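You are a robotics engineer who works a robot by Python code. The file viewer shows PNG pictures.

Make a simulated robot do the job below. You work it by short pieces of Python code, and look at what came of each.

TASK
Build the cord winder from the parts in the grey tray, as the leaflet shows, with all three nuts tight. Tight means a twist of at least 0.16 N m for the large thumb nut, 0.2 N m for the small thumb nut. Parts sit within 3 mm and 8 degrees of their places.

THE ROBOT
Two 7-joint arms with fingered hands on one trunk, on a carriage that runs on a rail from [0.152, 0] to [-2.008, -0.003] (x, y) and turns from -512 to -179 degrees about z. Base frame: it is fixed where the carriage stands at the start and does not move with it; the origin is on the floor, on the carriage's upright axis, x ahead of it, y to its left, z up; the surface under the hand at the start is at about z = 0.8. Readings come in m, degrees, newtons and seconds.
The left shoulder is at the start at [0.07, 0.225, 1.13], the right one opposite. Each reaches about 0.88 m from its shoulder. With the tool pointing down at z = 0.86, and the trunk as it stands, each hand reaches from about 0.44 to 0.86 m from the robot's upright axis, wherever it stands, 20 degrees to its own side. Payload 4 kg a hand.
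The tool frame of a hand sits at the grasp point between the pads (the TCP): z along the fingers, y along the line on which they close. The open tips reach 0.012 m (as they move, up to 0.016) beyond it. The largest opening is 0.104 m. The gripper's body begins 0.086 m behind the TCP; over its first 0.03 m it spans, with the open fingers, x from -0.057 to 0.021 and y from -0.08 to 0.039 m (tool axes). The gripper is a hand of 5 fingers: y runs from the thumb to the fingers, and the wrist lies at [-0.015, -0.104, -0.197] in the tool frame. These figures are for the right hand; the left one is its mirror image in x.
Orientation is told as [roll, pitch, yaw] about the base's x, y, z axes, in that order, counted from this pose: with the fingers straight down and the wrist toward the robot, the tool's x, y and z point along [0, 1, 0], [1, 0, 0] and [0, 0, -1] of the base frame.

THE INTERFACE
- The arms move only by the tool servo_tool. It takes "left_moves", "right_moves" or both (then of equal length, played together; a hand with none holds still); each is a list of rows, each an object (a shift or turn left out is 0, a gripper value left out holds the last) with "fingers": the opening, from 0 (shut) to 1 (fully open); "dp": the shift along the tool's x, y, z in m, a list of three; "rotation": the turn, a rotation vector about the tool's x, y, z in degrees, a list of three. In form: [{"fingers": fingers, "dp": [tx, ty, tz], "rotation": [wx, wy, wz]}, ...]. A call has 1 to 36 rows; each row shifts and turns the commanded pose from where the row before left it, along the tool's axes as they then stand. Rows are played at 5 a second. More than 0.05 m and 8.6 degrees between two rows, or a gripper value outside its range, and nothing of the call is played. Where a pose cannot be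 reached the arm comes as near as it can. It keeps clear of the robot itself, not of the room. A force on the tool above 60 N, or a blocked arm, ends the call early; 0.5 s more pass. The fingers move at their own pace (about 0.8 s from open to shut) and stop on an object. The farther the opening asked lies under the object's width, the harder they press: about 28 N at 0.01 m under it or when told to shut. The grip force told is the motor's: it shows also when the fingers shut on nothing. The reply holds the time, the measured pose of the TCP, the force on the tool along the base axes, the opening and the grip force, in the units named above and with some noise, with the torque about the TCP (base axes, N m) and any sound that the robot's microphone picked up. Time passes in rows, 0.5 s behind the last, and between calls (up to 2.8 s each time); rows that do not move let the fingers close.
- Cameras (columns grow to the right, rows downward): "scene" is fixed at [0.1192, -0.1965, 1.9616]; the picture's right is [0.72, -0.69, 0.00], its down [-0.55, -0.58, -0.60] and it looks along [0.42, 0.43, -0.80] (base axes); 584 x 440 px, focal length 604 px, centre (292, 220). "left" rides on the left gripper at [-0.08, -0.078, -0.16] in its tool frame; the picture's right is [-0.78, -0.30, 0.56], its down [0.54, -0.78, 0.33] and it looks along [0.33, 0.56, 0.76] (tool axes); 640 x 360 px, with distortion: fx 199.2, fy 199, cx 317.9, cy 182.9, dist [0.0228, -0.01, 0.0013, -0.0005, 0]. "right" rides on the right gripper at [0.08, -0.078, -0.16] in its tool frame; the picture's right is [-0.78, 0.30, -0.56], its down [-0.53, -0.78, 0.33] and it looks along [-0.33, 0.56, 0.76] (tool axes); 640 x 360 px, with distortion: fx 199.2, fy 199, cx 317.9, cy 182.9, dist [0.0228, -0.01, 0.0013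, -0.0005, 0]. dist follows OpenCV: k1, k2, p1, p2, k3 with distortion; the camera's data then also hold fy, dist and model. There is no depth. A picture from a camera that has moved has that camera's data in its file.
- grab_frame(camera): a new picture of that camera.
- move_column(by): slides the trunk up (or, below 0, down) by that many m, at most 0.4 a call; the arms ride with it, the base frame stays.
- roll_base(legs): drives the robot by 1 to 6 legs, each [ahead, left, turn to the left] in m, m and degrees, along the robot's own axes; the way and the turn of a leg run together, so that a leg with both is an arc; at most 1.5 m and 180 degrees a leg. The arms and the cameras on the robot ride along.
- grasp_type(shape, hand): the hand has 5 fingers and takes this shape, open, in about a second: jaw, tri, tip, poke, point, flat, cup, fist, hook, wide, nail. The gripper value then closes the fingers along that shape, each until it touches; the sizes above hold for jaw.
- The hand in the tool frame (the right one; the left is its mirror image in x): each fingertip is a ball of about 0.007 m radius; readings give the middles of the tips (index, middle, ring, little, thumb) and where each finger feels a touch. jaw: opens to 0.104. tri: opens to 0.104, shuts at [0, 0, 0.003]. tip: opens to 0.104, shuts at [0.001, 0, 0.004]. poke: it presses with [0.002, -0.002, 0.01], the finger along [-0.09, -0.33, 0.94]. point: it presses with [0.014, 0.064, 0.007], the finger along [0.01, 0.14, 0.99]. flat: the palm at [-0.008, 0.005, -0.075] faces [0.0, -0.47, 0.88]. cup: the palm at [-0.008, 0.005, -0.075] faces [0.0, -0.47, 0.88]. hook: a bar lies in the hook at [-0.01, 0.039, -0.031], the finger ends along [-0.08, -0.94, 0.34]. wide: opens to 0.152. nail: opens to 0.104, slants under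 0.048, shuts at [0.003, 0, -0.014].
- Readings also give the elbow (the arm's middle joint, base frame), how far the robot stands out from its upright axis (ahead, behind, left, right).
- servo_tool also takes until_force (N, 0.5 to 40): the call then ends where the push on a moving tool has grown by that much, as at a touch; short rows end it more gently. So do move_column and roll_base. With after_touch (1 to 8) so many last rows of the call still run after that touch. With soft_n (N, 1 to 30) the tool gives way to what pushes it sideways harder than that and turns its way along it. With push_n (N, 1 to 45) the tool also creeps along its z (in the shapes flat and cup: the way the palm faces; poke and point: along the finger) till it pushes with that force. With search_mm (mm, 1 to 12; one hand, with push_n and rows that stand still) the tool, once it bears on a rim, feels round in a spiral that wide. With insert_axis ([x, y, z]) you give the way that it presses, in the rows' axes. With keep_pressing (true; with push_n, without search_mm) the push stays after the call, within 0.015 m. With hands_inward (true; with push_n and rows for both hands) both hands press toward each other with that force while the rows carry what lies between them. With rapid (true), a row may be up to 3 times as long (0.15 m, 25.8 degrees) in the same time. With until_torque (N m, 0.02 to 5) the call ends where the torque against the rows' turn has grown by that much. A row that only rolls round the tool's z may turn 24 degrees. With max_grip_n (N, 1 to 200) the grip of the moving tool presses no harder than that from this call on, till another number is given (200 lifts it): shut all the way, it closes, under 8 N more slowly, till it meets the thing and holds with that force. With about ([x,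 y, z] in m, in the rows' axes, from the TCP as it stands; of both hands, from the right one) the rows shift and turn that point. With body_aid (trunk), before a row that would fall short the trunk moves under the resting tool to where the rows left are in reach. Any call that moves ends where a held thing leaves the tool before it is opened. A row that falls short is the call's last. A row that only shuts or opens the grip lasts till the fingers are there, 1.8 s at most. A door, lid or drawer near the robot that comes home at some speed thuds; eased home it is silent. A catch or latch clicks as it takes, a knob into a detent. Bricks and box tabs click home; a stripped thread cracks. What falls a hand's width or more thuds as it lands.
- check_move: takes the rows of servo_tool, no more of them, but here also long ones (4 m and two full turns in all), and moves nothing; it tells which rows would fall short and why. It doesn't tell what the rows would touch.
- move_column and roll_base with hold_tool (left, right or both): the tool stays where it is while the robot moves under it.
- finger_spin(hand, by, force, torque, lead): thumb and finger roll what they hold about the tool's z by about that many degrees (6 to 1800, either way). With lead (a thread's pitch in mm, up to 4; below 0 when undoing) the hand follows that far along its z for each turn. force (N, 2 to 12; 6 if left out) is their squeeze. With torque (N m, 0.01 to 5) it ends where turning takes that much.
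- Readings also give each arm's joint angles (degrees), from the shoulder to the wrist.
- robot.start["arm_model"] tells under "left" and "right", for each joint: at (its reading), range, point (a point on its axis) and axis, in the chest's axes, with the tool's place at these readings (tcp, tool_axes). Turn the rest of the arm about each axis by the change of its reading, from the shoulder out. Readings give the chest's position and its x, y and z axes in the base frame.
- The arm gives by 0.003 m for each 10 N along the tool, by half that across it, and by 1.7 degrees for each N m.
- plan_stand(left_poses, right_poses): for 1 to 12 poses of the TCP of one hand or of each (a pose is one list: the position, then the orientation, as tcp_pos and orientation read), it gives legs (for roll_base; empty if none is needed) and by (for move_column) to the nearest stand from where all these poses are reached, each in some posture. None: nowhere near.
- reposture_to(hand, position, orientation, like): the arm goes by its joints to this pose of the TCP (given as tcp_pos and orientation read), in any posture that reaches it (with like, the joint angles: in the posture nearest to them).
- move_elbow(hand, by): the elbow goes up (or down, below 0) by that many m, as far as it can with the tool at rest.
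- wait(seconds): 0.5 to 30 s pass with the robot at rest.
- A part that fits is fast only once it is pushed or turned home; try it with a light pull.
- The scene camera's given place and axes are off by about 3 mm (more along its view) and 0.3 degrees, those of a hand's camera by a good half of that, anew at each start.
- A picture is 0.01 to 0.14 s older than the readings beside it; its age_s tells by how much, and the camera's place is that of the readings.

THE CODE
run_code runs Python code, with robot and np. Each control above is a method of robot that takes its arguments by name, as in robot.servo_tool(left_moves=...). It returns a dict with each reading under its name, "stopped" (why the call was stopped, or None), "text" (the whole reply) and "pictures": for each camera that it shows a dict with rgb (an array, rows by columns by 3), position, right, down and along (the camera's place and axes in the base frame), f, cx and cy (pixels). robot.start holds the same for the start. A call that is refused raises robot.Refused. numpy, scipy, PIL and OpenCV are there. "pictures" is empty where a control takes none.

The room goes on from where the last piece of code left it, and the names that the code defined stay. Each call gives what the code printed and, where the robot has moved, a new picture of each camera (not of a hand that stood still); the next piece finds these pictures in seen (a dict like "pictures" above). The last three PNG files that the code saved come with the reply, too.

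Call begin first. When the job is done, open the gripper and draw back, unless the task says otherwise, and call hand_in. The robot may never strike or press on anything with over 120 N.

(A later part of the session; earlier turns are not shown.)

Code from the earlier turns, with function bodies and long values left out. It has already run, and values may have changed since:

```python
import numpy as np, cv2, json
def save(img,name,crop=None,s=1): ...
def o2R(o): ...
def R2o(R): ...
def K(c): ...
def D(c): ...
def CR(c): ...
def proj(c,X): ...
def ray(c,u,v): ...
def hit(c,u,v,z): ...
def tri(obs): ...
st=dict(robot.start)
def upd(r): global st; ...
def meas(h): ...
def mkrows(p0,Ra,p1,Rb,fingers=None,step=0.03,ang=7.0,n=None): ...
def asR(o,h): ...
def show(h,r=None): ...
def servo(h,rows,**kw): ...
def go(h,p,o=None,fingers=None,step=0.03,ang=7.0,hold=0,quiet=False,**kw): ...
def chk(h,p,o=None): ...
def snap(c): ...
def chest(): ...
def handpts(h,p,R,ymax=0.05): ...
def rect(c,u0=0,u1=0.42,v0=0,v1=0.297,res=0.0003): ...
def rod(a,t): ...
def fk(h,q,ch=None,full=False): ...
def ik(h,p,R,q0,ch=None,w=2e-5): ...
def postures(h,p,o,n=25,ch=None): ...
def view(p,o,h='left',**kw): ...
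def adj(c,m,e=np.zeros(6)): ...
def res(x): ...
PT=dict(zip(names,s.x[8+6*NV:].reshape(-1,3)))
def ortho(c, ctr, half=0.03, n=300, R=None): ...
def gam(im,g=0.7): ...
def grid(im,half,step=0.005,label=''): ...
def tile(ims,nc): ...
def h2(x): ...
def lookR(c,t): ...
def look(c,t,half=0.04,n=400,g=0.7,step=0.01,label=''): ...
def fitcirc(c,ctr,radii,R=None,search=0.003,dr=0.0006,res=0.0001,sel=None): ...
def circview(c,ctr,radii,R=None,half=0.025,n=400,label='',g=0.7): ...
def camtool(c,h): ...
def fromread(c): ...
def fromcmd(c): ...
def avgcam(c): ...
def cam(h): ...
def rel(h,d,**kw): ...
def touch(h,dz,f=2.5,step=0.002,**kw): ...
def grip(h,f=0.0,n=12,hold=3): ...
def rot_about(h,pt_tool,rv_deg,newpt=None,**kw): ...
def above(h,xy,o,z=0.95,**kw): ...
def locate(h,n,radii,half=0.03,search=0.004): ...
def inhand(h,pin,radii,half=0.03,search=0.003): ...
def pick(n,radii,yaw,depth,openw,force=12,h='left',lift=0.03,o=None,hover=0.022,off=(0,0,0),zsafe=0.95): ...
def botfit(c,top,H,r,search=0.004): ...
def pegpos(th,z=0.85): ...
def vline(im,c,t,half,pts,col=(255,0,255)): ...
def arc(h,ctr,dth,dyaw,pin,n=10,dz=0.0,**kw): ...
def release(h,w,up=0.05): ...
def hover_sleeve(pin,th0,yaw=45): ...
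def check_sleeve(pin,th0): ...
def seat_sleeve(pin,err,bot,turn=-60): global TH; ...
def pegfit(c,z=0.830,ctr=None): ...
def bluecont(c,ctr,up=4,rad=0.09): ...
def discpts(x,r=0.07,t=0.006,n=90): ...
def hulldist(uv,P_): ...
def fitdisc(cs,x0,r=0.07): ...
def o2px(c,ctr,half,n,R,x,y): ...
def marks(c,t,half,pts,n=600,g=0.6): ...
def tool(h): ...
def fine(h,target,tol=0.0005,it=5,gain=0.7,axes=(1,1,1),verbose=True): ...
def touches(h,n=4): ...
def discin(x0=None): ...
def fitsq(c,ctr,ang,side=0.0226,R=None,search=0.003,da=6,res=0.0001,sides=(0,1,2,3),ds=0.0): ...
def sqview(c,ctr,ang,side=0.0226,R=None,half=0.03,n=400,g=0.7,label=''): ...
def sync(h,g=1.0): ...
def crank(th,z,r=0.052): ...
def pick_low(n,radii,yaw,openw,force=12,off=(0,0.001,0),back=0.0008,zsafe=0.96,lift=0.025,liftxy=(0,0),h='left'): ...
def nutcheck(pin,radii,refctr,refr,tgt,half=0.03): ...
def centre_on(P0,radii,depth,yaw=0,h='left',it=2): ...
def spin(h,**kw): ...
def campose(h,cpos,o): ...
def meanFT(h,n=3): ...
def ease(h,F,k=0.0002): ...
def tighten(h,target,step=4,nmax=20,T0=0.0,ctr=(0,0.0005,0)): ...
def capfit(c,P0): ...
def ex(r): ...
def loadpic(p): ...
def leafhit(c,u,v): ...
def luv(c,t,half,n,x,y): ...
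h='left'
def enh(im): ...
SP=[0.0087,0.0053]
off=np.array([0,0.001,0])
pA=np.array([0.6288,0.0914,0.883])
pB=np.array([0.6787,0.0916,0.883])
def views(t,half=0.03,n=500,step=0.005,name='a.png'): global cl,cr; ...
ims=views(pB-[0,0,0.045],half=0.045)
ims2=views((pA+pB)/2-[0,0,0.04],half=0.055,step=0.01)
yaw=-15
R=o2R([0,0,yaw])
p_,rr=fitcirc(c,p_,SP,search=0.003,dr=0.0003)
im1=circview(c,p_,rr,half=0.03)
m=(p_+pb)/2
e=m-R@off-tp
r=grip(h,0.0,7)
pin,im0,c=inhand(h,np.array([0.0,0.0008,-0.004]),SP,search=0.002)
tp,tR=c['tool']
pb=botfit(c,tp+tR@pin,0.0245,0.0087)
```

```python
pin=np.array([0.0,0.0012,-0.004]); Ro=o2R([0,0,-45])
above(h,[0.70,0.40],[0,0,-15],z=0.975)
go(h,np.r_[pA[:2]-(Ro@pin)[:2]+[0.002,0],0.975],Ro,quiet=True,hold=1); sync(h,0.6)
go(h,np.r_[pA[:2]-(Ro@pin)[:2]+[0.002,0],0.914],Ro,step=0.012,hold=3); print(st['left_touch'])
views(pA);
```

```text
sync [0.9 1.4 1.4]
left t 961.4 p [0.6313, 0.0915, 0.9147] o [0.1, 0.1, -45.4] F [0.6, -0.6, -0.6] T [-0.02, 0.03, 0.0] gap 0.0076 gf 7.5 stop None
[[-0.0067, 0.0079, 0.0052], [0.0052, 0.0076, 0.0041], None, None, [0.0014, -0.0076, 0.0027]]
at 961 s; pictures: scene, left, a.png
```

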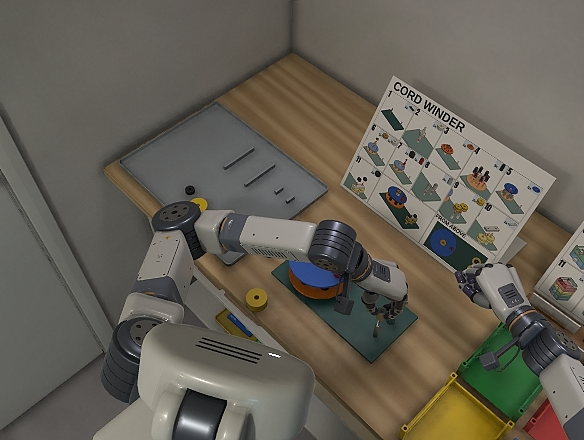

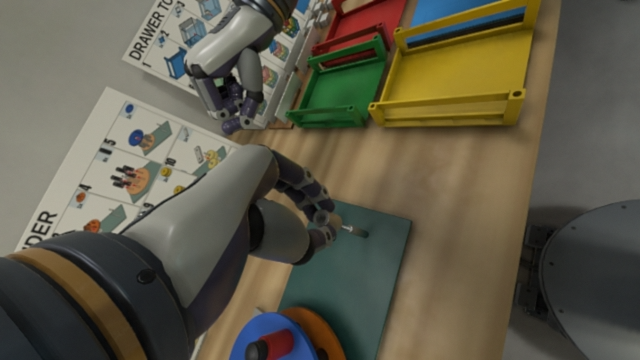

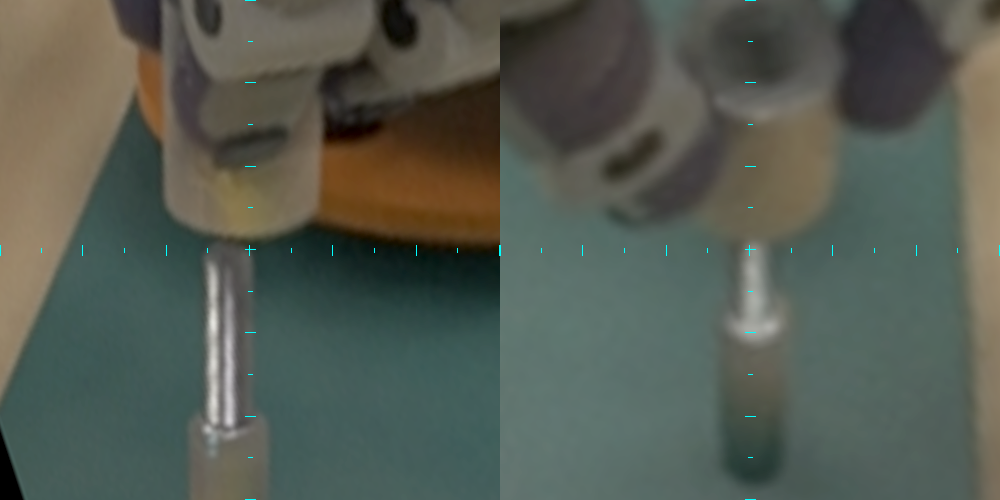

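```python
rel(h,[-0.0015,0.0009,0],quiet=True,hold=1)
r=touch(h,0.030,f=3,step=0.004)
ims=views(pA-[0,0,0.022])
if not r['stopped']:
    r=touch(h,0.018,f=2.5,step=0.002); print(st['left_touch'])
ims2=views(pA-[0,0,0.03]); save(tile(ims+ims2,2),'a.png')
```

```text
left t 964.0 p [0.6283, 0.0932, 0.8835] o [0.1, 0.1, -45.4] F [0.6, -0.1, -1.6] T [0.0, 0.05, 0.0] gap 0.0074 gf 6.9 stop None
left t 966.3 p [0.6297, 0.0935, 0.8651] o [0.1, 0.1, -45.4] F [-0.4, -0.5, 0.1] T [0.01, -0.02, 0.01] gap 0.0074 gf 6.9 stop None
[[-0.0059, 0.0078, 0.0048], [0.0049, 0.0077, 0.0035], None, None, [0.0, -0.0064, 0.0033]]
at 966 s; pictures: scene, left, a.png
```

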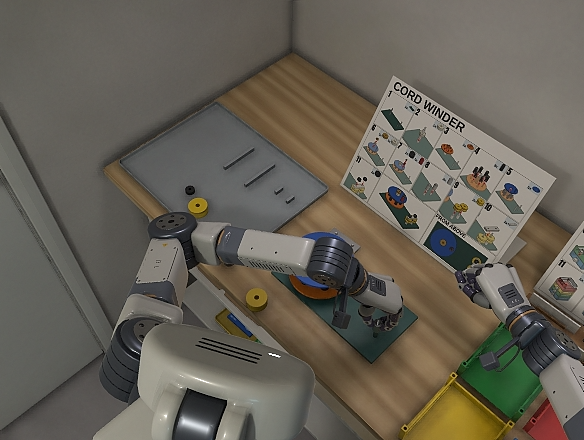

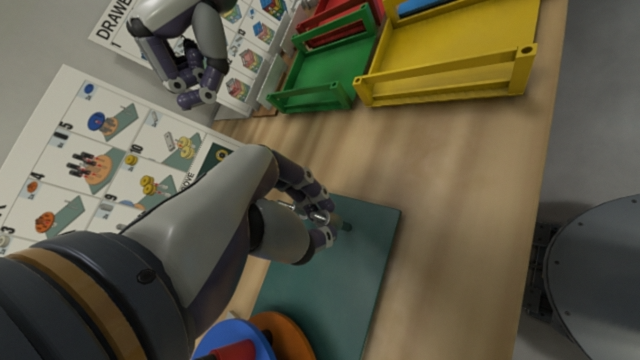

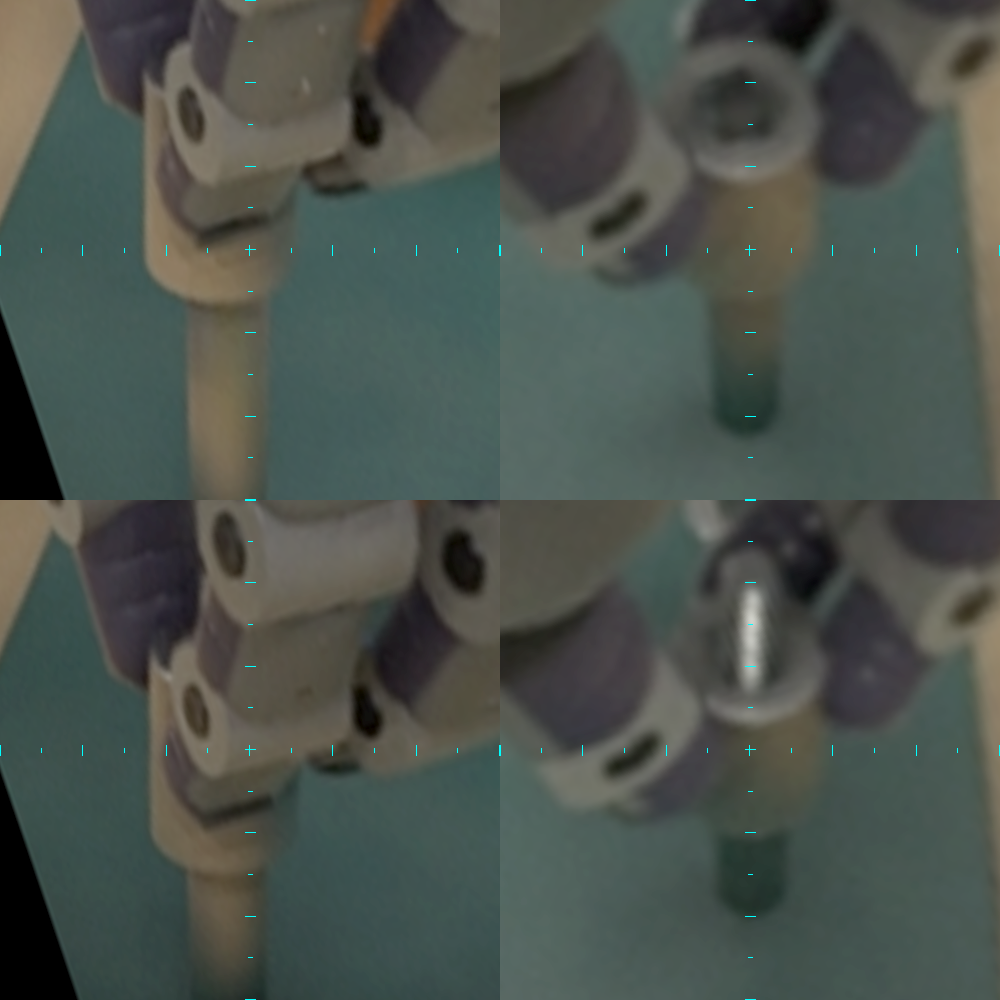

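```python
r=touch(h,0.012,f=2.5,step=0.002); print(st['left_touch'])
r=release(h,0.026,up=0.065); print(ex(r))
ims2=views((pA+pB)/2-[0,0,0.04],half=0.055,step=0.01)
```

```text
left t 967.8 p [0.6287, 0.0921, 0.8541] o [0.1, 0.1, -45.4] F [-0.9, 0.1, 0.5] T [0.02, 0.01, 0.03] gap 0.0077 gf 6.7 stop None
[[-0.0065, 0.0074, 0.0044], [0.0049, 0.0081, 0.0036], None, None, [-0.0002, -0.0064, 0.0032]]
[]
at 971 s; pictures: scene, left, a.png
```

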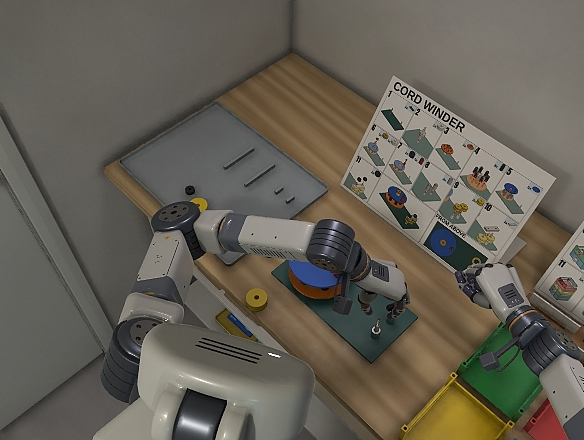

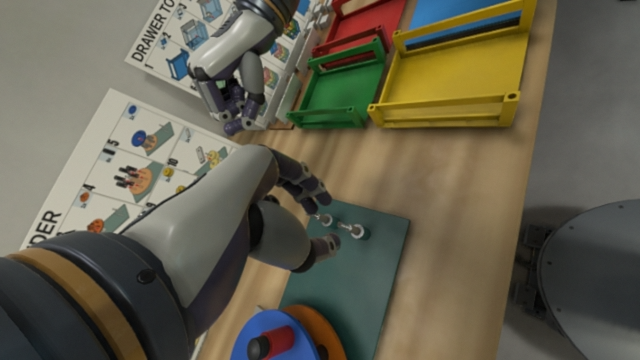

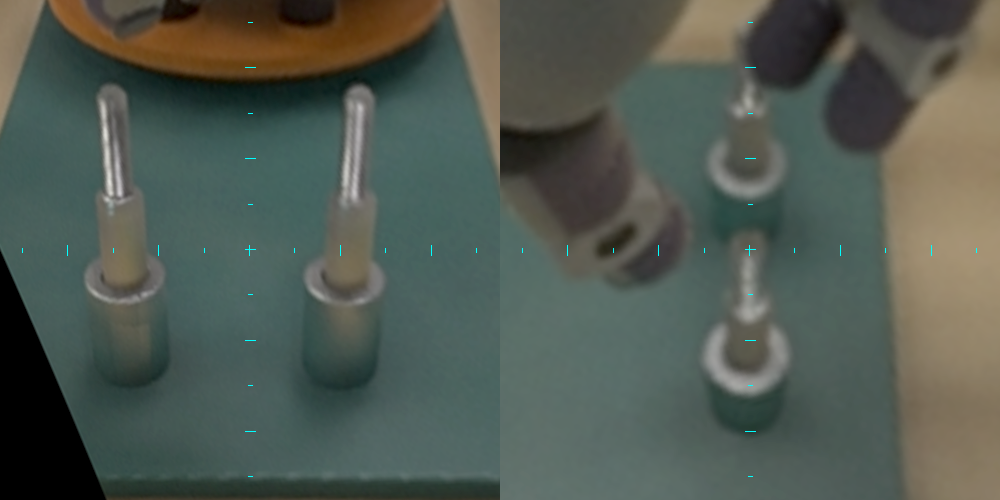

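```python
RO=[0.0053,0.023]
yaw=0; R=o2R([0,0,yaw])
above(h,[0.66,0.34],[0,0,-20],z=0.975,fingers=0.066/0.104)
print(chk(h,PT['ro1']+[0,0,0.03],R))
above(h,PT['ro1']+[0.0,0.0,0],[0,0,yaw],z=0.95); sync(h,0.6)
go(h,PT['ro1']+[0,0,0.03],R,hold=3,step=0.02,quiet=True); print(st['left_joint angles'])
c=cam(h); p_,rr=fitcirc(c,PT['ro1'],RO,search=0.004,dr=0.0005); tp,tR=c['tool']; print(p_,rr,tp); im0=circview(c,p_,rr,half=0.045)
cr=cam('right')
save(tile([im0,look(c,p_-[0,0,0.01],0.04,400),look(cr,PT['ro2']-[0,0,0.01],0.04,400)],3),'a.png')
```

```text
every row is in reach
left fingertips at the last pose, as now bent (base frame): [[0.615, 0.598, 0.854], [0.615, 0.615, 0.854], [0.568, 0.633, 0.913], [0.567, 0.645, 0.92], [0.534, 0.608, 0.855]]
sync [2.8 1.  0.4]
[44.3, 102.9, -66.7, 94.0, 108.0, -31.6, -14.8]
[0.5729 0.6081 0.8284] [0.0052, 0.0233] [0.5736 0.6066 0.8591]
at 979 s; pictures: scene, left, a.png
```

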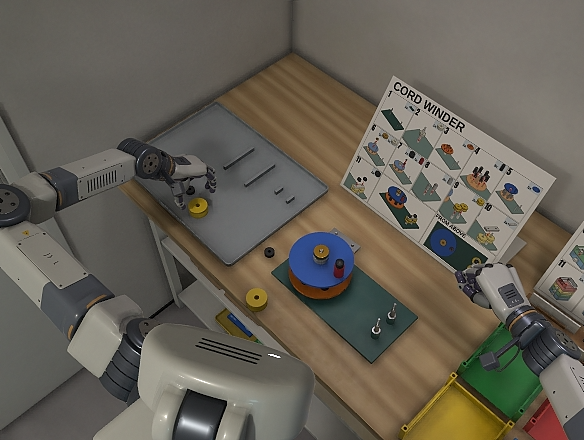

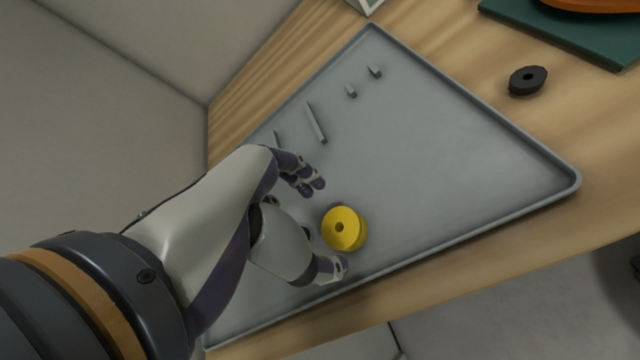

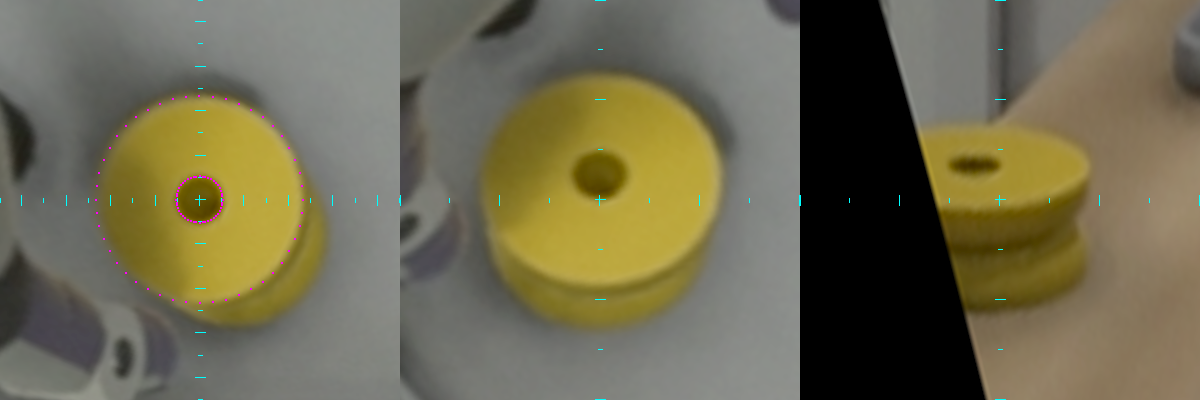

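```python
PT['ro1']=p_; yaw=20; R=o2R([0,0,yaw]); off=np.array([0,0.0005,0])
go(h,PT['ro1']+[0,0,0.018]-R@off,R,fingers=0.058/0.104,hold=3,step=0.01,quiet=True)
c=cam(h); p_,rr=fitcirc(c,PT['ro1'],RO,search=0.004,dr=0.0005); tp,tR=c['tool']; print(p_,rr,(p_-tp)@tR); im0=circview(c,p_,rr,half=0.045)
e=p_-R@off-tp
r=rel(h,[0.8*e[0],0.8*e[1],e[2]-0.007],step=0.004,until_force=3,hold=2); assert not r['stopped']
r=grip(h,0.0,10)
c=cam(h); tp,tR=c['tool']; pin=(p_-tp)@tR
rel(h,[0,0,0.03],step=0.006,hold=2); print(st['left_touch'])
pin,im1,c=inhand(h,pin,RO,half=0.045); tp,tR=c['tool']; pb=botfit(c,tp+tR@pin,0.021,0.023); print((pb-tp)@tR)
save(tile([im0,im1,look(c,tp-[0,0,0.003],0.045,400)],3),'a.png')
```

```text
[0.574  0.6082 0.8284] [0.0052, 0.0233] [0.0014 0.001  0.0171]
left t 982.0 p [0.5715, 0.6098, 0.8206] o [0.4, -0.2, 20.0] F [0.7, 0.6, 0.0] T [0.02, -0.01, 0.02] gap 0.0573 gf 0.1 stop None
left t 983.9 p [0.5715, 0.6099, 0.8207] o [0.4, -0.2, 20.0] F [0.6, -0.2, -0.2] T [0.03, -0.01, 0.0] gap 0.0363 gf 10.0 stop None
[[-0.0077, 0.0244, 0.0034], [0.0094, 0.0248, 0.0048], [0.0241, -0.007, -0.0632], [0.0356, -0.0078, -0.0674], [-0.0004, -0.0269, 0.0029]] [('left_touch', [[-0.0069, 0.0224, 0.0003], [0.0059, 0.0208, 0.006], None, None, [-0.0003, -0.0224, -0.0017]])]
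left t 985.4 p [0.5726, 0.6091, 0.8508] o [0.4, -0.2, 20.0] F [0.8, 0.2, -1.0] T [-0.01, -0.07, -0.01] gap 0.0363 gf 10.1 stop None
[[-0.007, 0.0221, 0.0014], [0.0065, 0.0209, 0.006], None, None, [-0.0003, -0.0221, -0.0008]]
in hand [0.5739 0.6098 0.8587] [0.0051, 0.0232] tool [ 0.0007  0.0012 -0.0078]
[ 0.0007 -0.0004  0.0132]
at 985 s; pictures: scene, left, a.png
```

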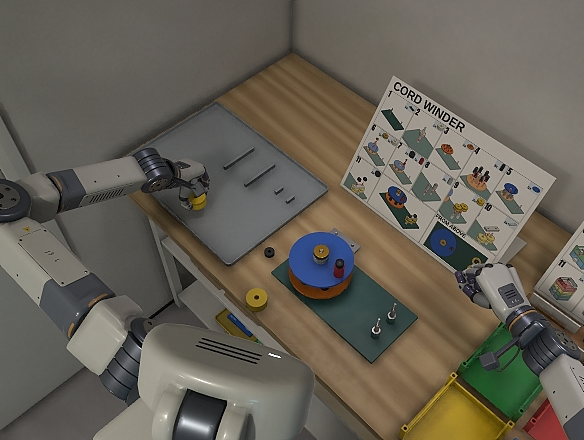

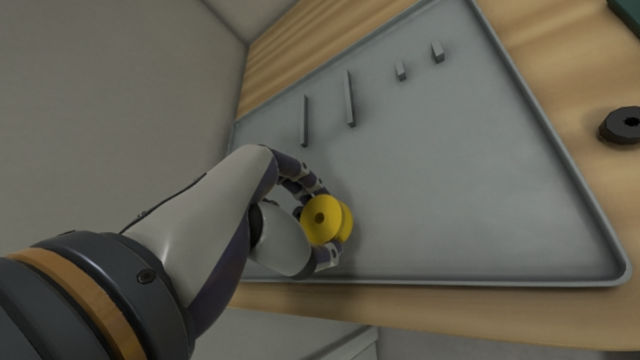

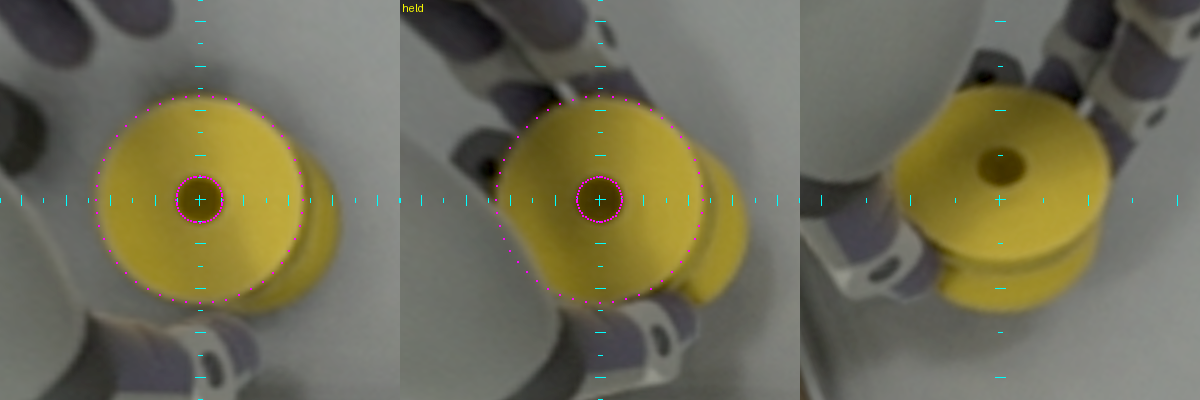

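```python
pinb=np.array([0.0005,0.0003,0.013]); Ro=o2R([0,0,-45])
above(h,[0.66,0.40],[0,0,-10],z=0.975)
go(h,np.r_[pA[:2]-(Ro@pinb)[:2]+[0.001,0.0005],0.975],Ro,quiet=True,hold=1); sync(h,0.6)
go(h,np.r_[pA[:2]-(Ro@pinb)[:2]+[0.001,0.0005],0.910],Ro,step=0.012,hold=3); print(st['left_touch'])
views(pA+[0,0,0.003],half=0.04);
pin,im1,c=inhand(h,pin,RO,half=0.045); tp,tR=c['tool']; pb=botfit(c,tp+tR@pin,0.021,0.023); print(pb,(pb-tp)@tR)
```

```text
sync [-0.7  0.1 -1.5]
left t 994.1 p [0.6296, 0.0907, 0.91] o [0.1, -0.1, -45.3] F [0.0, 0.1, -0.8] T [0.03, 0.0, -0.03] gap 0.0356 gf 9.4 stop None
[[-0.0067, 0.0222, 0.0016], [0.0061, 0.0207, 0.0065], None, None, [-0.0003, -0.0232, -0.0008]]
in hand [0.6303 0.0911 0.9179] [0.0051, 0.023] tool [ 0.0006  0.0009 -0.0078]
[0.6294 0.0917 0.8969] [ 0.0004 -0.0002  0.0132]
at 994 s; pictures: scene, left, a.png
```

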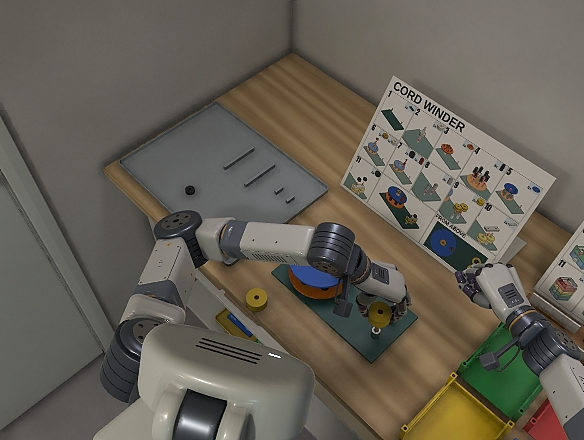

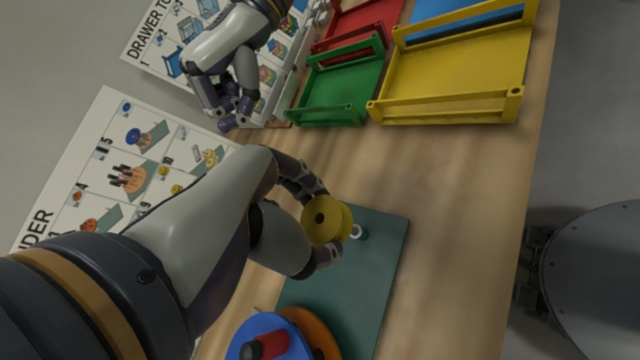

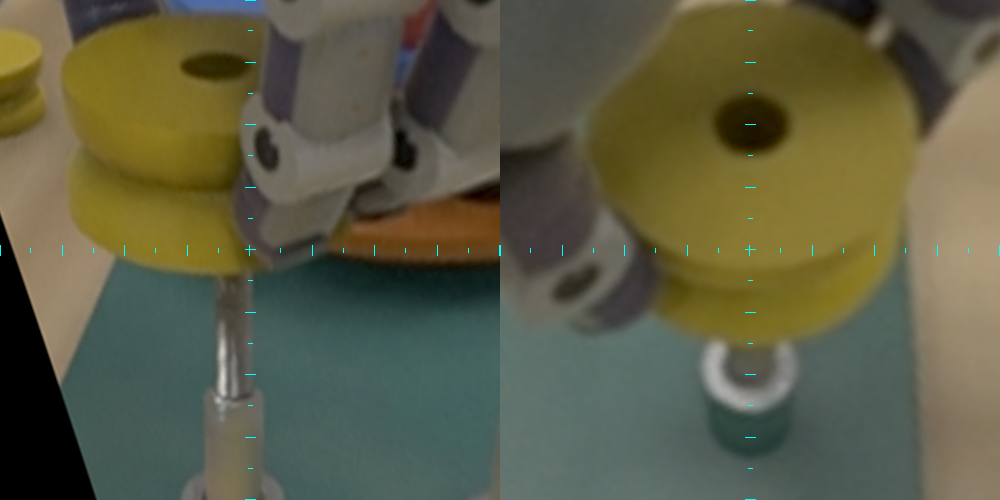

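```python
rel(h,[0.0027,0.0003,0],quiet=True,hold=1)
r=touch(h,0.034,f=3,step=0.004); print(st['left_touch'])
views(pA-[0,0,0.012],half=0.04);
```

```text
left t 996.9 p [0.6332, 0.0911, 0.8745] o [0.1, -0.1, -45.3] F [-0.6, 0.5, -0.7] T [0.03, -0.02, -0.03] gap 0.0354 gf 9.8 stop None
[[-0.0066, 0.0224, 0.0013], [0.006, 0.0206, 0.007], None, None, [0.0007, -0.0232, -0.0005]]
at 997 s; pictures: scene, left, a.png
```

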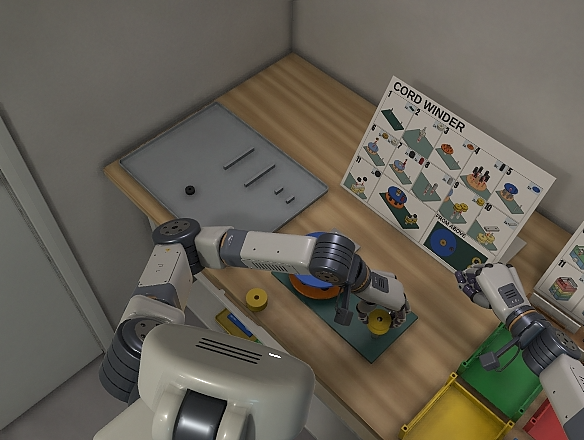

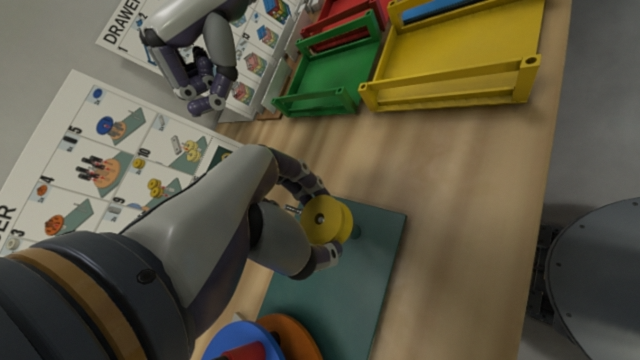

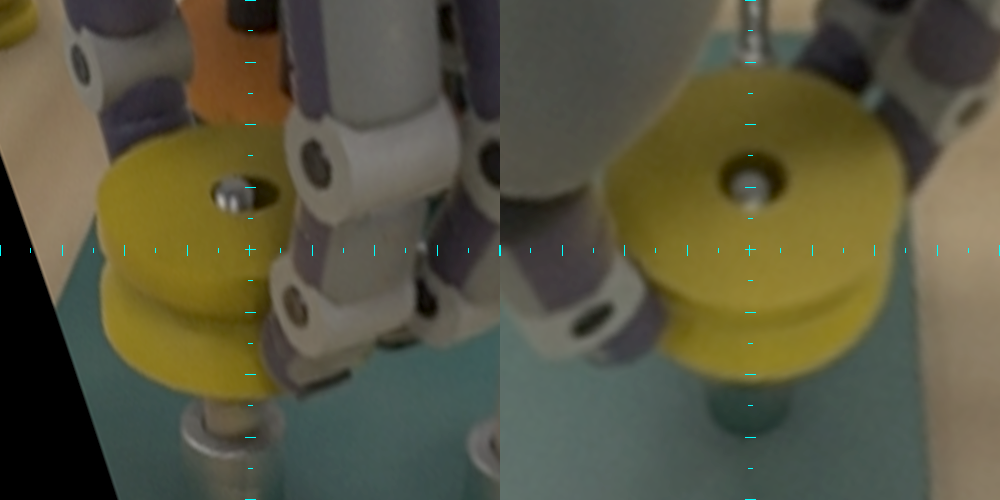

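```python
rel(h,[-0.0015,0.0003,0],quiet=True,hold=1)
r=touch(h,0.028,f=3,step=0.002); print(st['left_touch'])
views(pA-[0,0,0.03],half=0.045);
```

```text
left t 1000.9 p [0.6308, 0.091, 0.8508] o [0.1, -0.1, -45.3] F [-0.5, -0.9, 1.2] T [-0.01, -0.03, 0.0] gap 0.0346 gf 9.6 stop stopped in row 14 (left hand): the force on the tool changed by as much as was asked; the commanded pose now lies on the row's line, as far along as the tool got
[[-0.0074, 0.0225, 0.0018], [0.0056, 0.0209, 0.0059], None, None, [-0.0002, -0.0228, -0.0009]]
at 1001 s; pictures: scene, left, a.png
```

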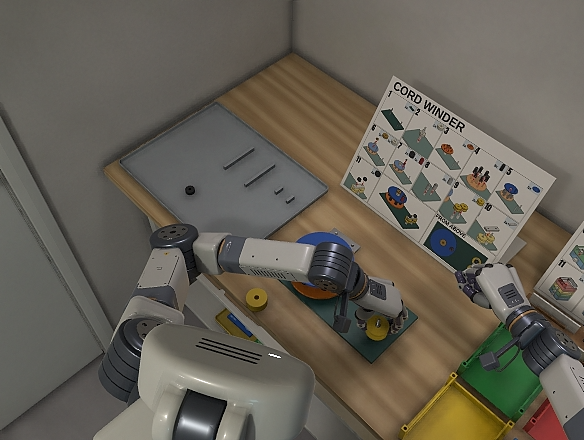

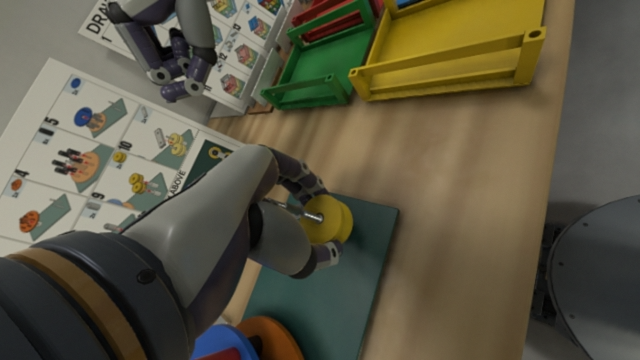

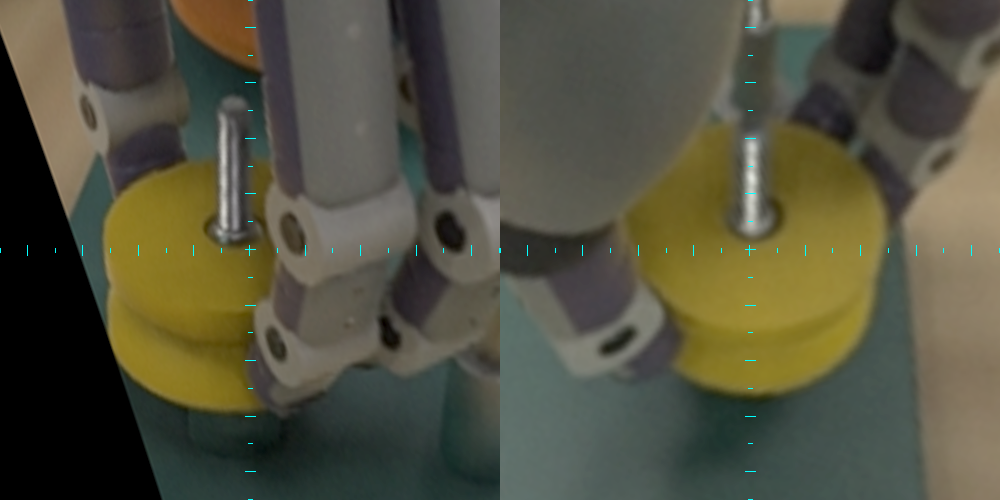

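```python
r=release(h,0.054,up=0.07); print(ex(r))
views((pA+pB)/2-[0,0,0.035],half=0.06,step=0.01)
above(h,[0.60,0.25],[0,0,-20],z=0.975,fingers=0.058/0.104)
for yaw in (0,-30,30,60): print(yaw,chk(h,PT['ro2']+[0,0,0.0],[0,0,yaw]))
print(st['left_joint angles'])
```

```text
[]
0 every row is in reach
left fingertips at the last pose, as now bent (base frame): [[0.545, 0.316, 0.822], [0.545, 0.334, 0.822], [0.502, 0.35, 0.882], [0.501, 0.362, 0.889], [0.472, 0.325, 0.824]]
-30 every row is in reach
left fingertips at the last pose, as now bent (base frame): [[0.536, 0.3, 0.822], [0.545, 0.315, 0.822], [0.515, 0.35, 0.882], [0.521, 0.361, 0.889], [0.477, 0.344, 0.824]]
30 left hand would fall short: row 5, 6, 7 (row 5: joint 4 at its end (1 is at the shoulder); short by 0.018 m and 5.0 degrees; the last pose is in reach with the trunk moved by 0.05 m; with body_aid the robot looks for a place from which the rows are in reach)
left fingertips at the last pose, as now bent (base frame): [[0.545, 0.336, 0.822], [0.536, 0.351, 0.822], [0.491, 0.343, 0.882], [0.484, 0.353, 0.889], [0.477, 0.307, 0.824]]
60 every row is in reach
left fingertips at the last pose, as now bent (base frame): [[0.535, 0.352, 0.823], [0.519, 0.361, 0.823], [0.484, 0.332, 0.882], [0.473, 0.337, 0.889], [0.49, 0.293, 0.824]]
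[50.8, 68.8, -35.3, 131.7, 69.9, -81.4, 34.6]
at 1007 s; pictures: scene, left, a.png
```

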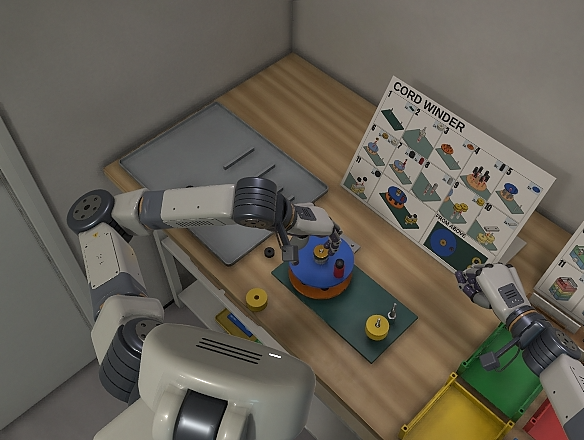

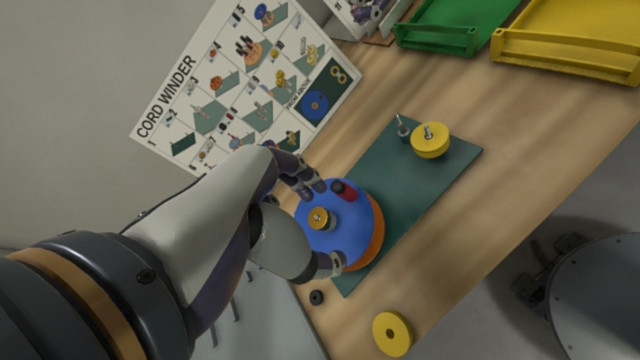

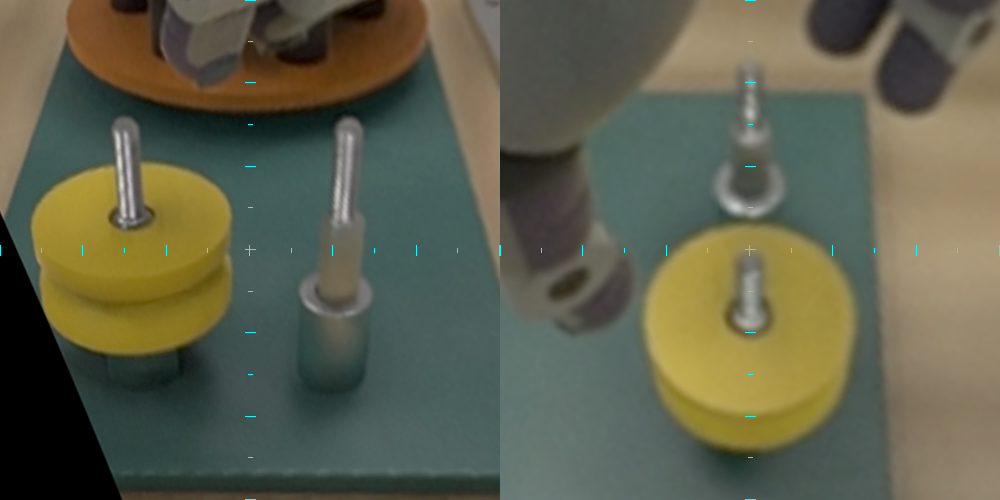

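```python
yaw=-30; R=o2R([0,0,yaw])
print(chk(h,[0.53,0.32,0.94],R))
go(h,[0.53,0.32,0.94],R,hold=1); sync(h,0.5)
r=go(h,PT['ro2']+[0,0,0.022],R,hold=3,step=0.02); print(st['left_joint angles'],[l for l in r['text'].split('\n') if 'short' in l])
c=cam(h); p_,rr=fitcirc(c,PT['ro2'],RO,search=0.004,dr=0.0005); tp,tR=c['tool']; print(p_,rr,(p_-tp)@tR); im0=circview(c,p_,rr,half=0.045); pb=botfit(c,p_,0.021,0.023); print(pb)
save(im0,'a.png')
```

```text
every row is in reach
left fingertips at the last pose, as now bent (base frame): [[0.556, 0.294, 0.936], [0.565, 0.31, 0.936], [0.536, 0.345, 0.995], [0.541, 0.356, 1.002], [0.497, 0.338, 0.938]]
left t 1008.4 p [0.529, 0.3202, 0.9411] o [0.1, 0.3, -29.7] F [0.4, 0.6, -0.3] T [0.02, 0.02, -0.01] gap 0.0577 gf 0.1 stop None
sync [-1.  -0.3  1.1]
left t 1010.1 p [0.5086, 0.3255, 0.8484] o [0.0, 0.3, -29.7] F [-1.2, 0.1, 0.3] T [-0.03, -0.01, -0.02] gap 0.0577 gf 0.0 stop None
[31.0, 102.9, -55.9, 136.6, 67.5, -29.7, 18.9] []
[0.509  0.3251 0.8259] [0.005, 0.0227] [-0.0002  0.0002  0.023 ]
[0.5091 0.3253 0.8049]
at 1010 s; pictures: scene, left, a.png
```

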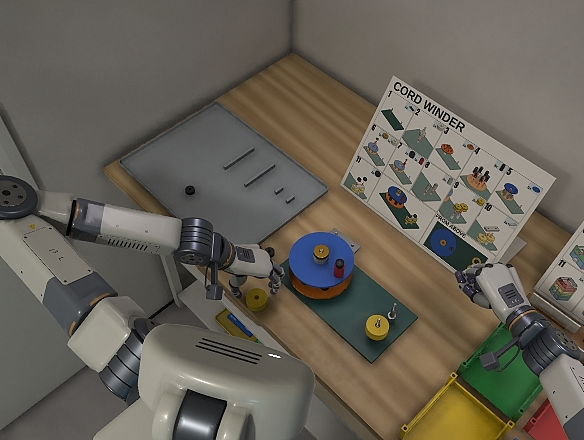

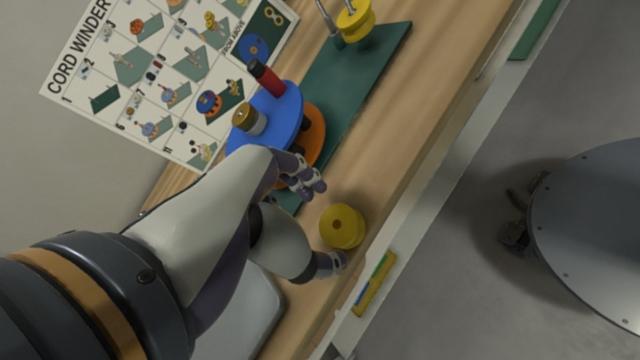

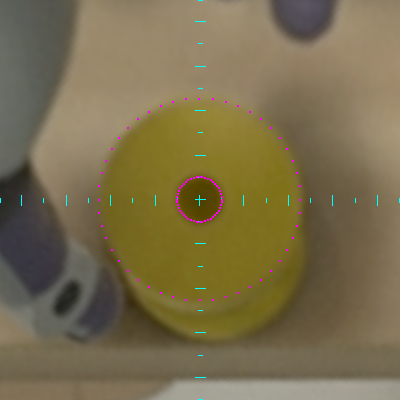

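```python
p_,rr=fitcirc(c,[0.51,0.3253,0.8243],RO,search=0.003,dr=0.0005); print(p_,rr)
e=p_-R@off-tp
r=rel(h,[0.8*e[0],0.8*e[1],e[2]-0.007],step=0.004,until_force=3,hold=2); assert not r['stopped']
c=cam(h); p_,rr=fitcirc(c,p_,RO,search=0.003,dr=0.0005); tp,tR=c['tool']; print(p_,rr,(p_-tp)@tR)
r=grip(h,0.0,10); assert not r['stopped']
c=cam(h); tp,tR=c['tool']; pin=(p_-tp)@tR
rel(h,[0.002,0,0.03],step=0.006,hold=2); print(st['left_touch'])
pin,im1,c=inhand(h,pin,RO,half=0.045); tp,tR=c['tool']; pb=botfit(c,tp+tR@pin,0.021,0.023); print((pb-tp)@tR)
save(tile([im1,look(c,tp-[0,0,0.003],0.045,400)],2),'a.png')
```

```text
[0.5099 0.3254 0.8243] [0.0052, 0.0229]
left t 1012.3 p [0.5098, 0.3258, 0.8173] o [0.0, 0.3, -29.7] F [-0.7, 0.5, 0.4] T [0.01, 0.01, 0.02] gap 0.0577 gf 0.1 stop None
[0.5107 0.3246 0.8243] [0.0052, 0.0231] [-0.0005  0.0011 -0.0065]
left t 1014.2 p [0.5098, 0.3259, 0.8173] o [0.0, 0.3, -29.7] F [-0.2, 0.7, -0.2] T [-0.05, 0.01, 0.01] gap 0.0355 gf 8.8 stop None
[[-0.0086, 0.0235, 0.0041], [0.0091, 0.0226, 0.0039], [0.0252, -0.0071, -0.0619], [0.0362, -0.0081, -0.067], [-0.0002, -0.0279, 0.0026]] [('left_touch', [[-0.0074, 0.0207, 0.0001], [0.0081, 0.0185, 0.0026], None, None, [-0.0009, -0.0243, -0.0004]])]
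left t 1016.0 p [0.5123, 0.3265, 0.8463] o [0.1, 0.3, -29.7] F [-0.6, 0.8, -0.5] T [-0.03, -0.01, 0.0] gap 0.0351 gf 8.6 stop None
[[-0.008, 0.021, 0.0009], [0.0082, 0.0188, 0.0023], None, None, [-0.0015, -0.0236, -0.0012]]
in hand [0.5126 0.3252 0.8535] [0.0053, 0.0232] tool [-0.0001  0.0009 -0.0065]
[-0.0007  0.0002  0.0145]
at 1016 s; pictures: scene, left, a.png
```

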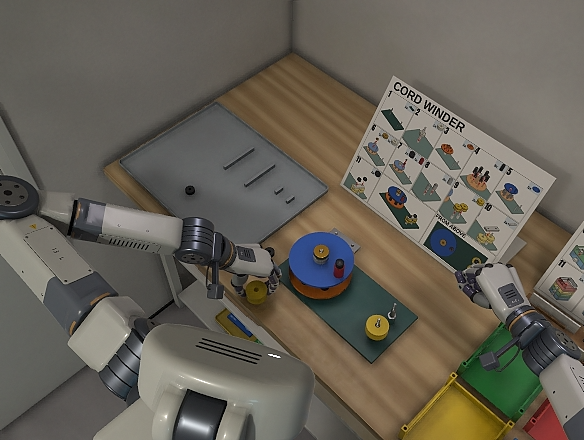

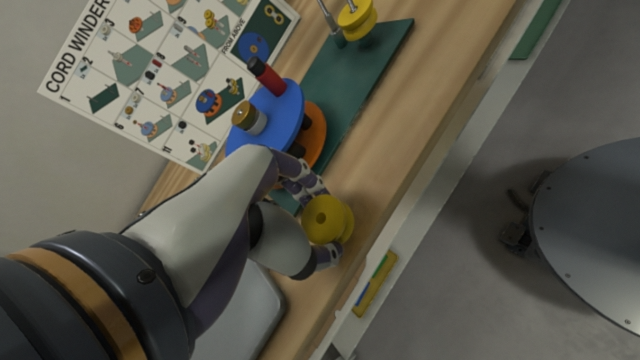

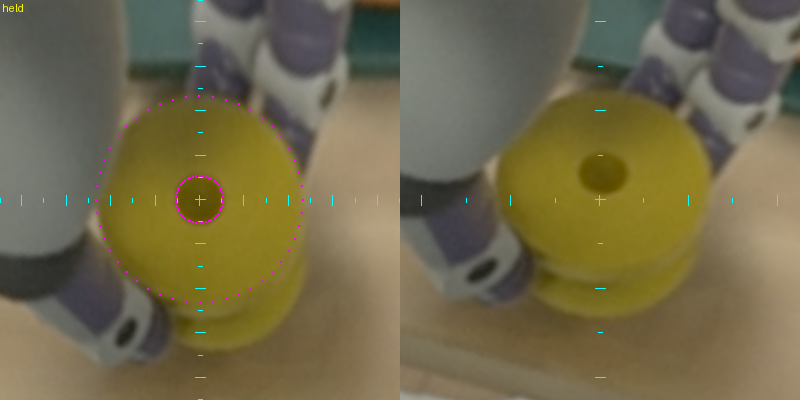

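```python
pinb=np.array([-0.0005,0.0003,0.014]); Ro=o2R([0,0,-60])
go(h,[0.53,0.32,0.965],[0,0,-30],step=0.02,quiet=True)
go(h,[0.60,0.20,0.975],[0,0,-45],quiet=True)
go(h,np.r_[pB[:2]-(Ro@pinb)[:2]+[0.002,0.0005],0.975],Ro,quiet=True,hold=1); sync(h,0.6)
go(h,np.r_[pB[:2]-(Ro@pinb)[:2]+[0.002,0.0005],0.908],Ro,step=0.012,hold=3); print(st['left_touch'])
views(pB+[0,0,0.003],half=0.04);
pin,im1,c=inhand(h,pin,RO,half=0.045); tp,tR=c['tool']; pb=botfit(c,tp+tR@pin,0.021,0.023); print(pb,(pb-tp)@tR)
```

```text
sync [-0.2 -0.1  1.5]
left t 1023.0 p [0.6808, 0.0928, 0.9082] o [-0.1, -0.1, -60.0] F [-1.0, 0.9, -0.6] T [0.03, -0.01, -0.02] gap 0.0351 gf 10.3 stop None
[[-0.0085, 0.021, 0.0004], [0.0076, 0.0207, 0.0039], None, None, [-0.0011, -0.0232, -0.0009]]
in hand [0.6822 0.0919 0.9144] [0.0051, 0.0232] tool [ 0.0004  0.0014 -0.0065]
[0.681  0.0919 0.8934] [-0.0006  0.0007  0.0145]
at 1023 s; pictures: scene, left, a.png
```

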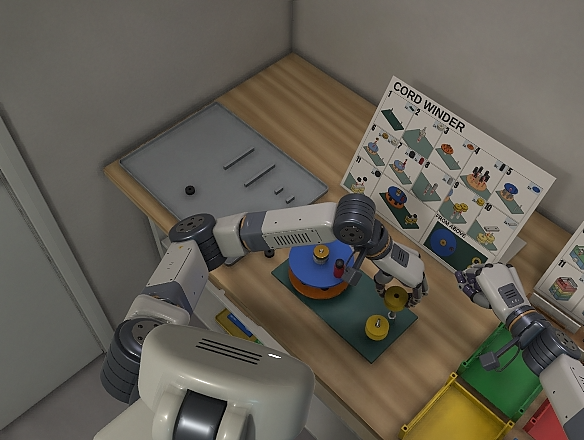

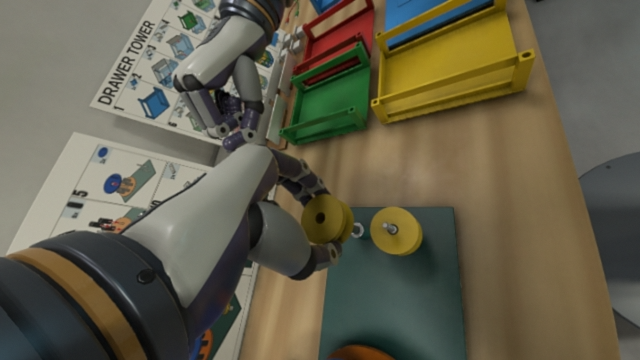

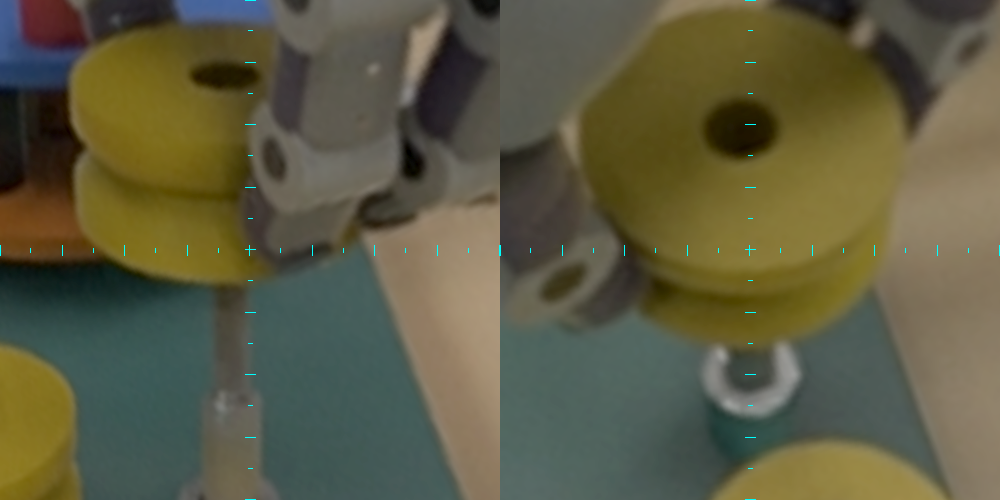

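```python
rel(h,[0.0007,-0.0014,0],quiet=True,hold=1)
r=touch(h,0.032,f=3,step=0.004); print(st['left_touch'])
views(pB-[0,0,0.012],half=0.04);
```

```text
left t 1025.6 p [0.6817, 0.0909, 0.8753] o [-0.1, -0.1, -60.0] F [-0.1, 0.2, -0.1] T [0.01, 0.01, 0.01] gap 0.0355 gf 9.8 stop None
[[-0.0076, 0.0211, 0.0013], [0.0072, 0.0189, 0.004], None, None, [-0.0023, -0.022, -0.0011]]
at 1026 s; pictures: scene, left, a.png
```

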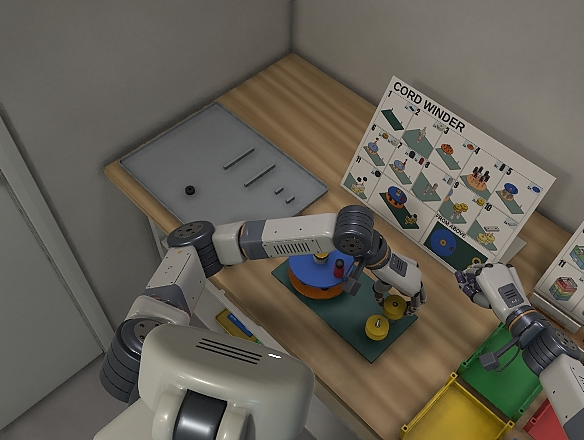

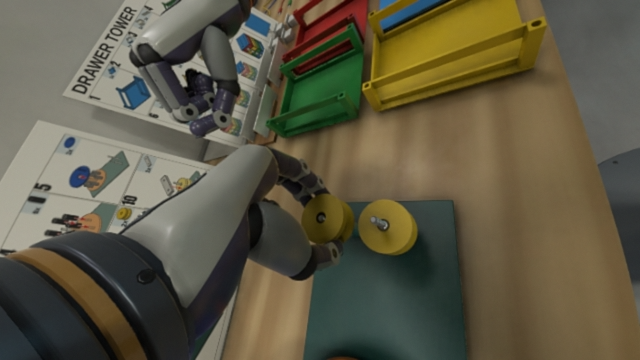

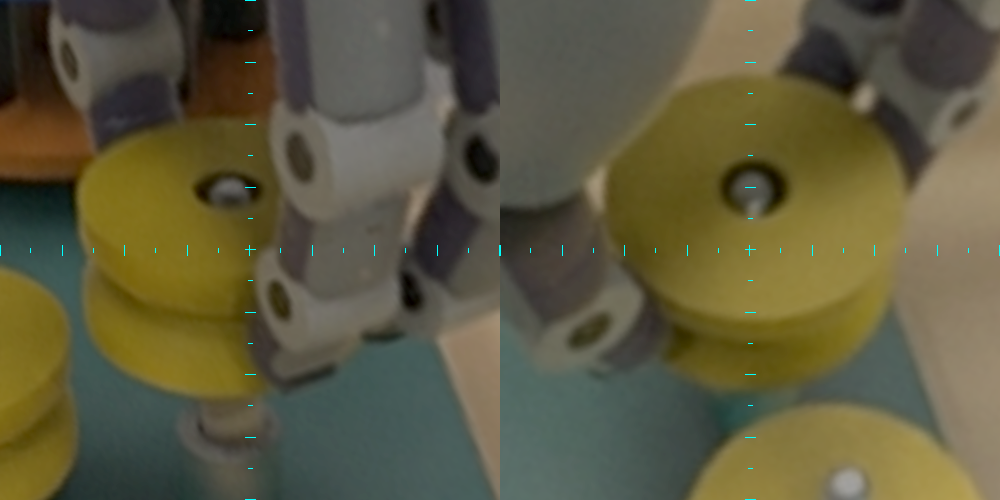

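```python
rel(h,[0.0003,0.0004,0],quiet=True,hold=1)
r=touch(h,0.029,f=3,step=0.002); print(st['left_touch'])
ims=views(pB-[0,0,0.03],half=0.045)
if st['left_tcp_pos'][2]<0.854:
    r=release(h,0.052,up=0.07)
    ims2=views((pA+pB)/2-[0,0,0.035],half=0.06,step=0.01); save(tile(ims+ims2,2),'a.png')
```

```text
left t 1029.9 p [0.6817, 0.092, 0.8509] o [-0.1, -0.1, -60.0] F [0.0, -0.7, 1.2] T [-0.02, -0.01, 0.04] gap 0.0342 gf 10.3 stop stopped in row 15 (left hand): the force on the tool changed by as much as was asked; the commanded pose now lies on the row's line, as far along as the tool got
[[-0.0074, 0.0212, 0.0008], [0.0084, 0.0188, 0.0048], None, None, [-0.0012, -0.0234, -0.0009]]
at 1033 s; pictures: scene, left, a.png
```

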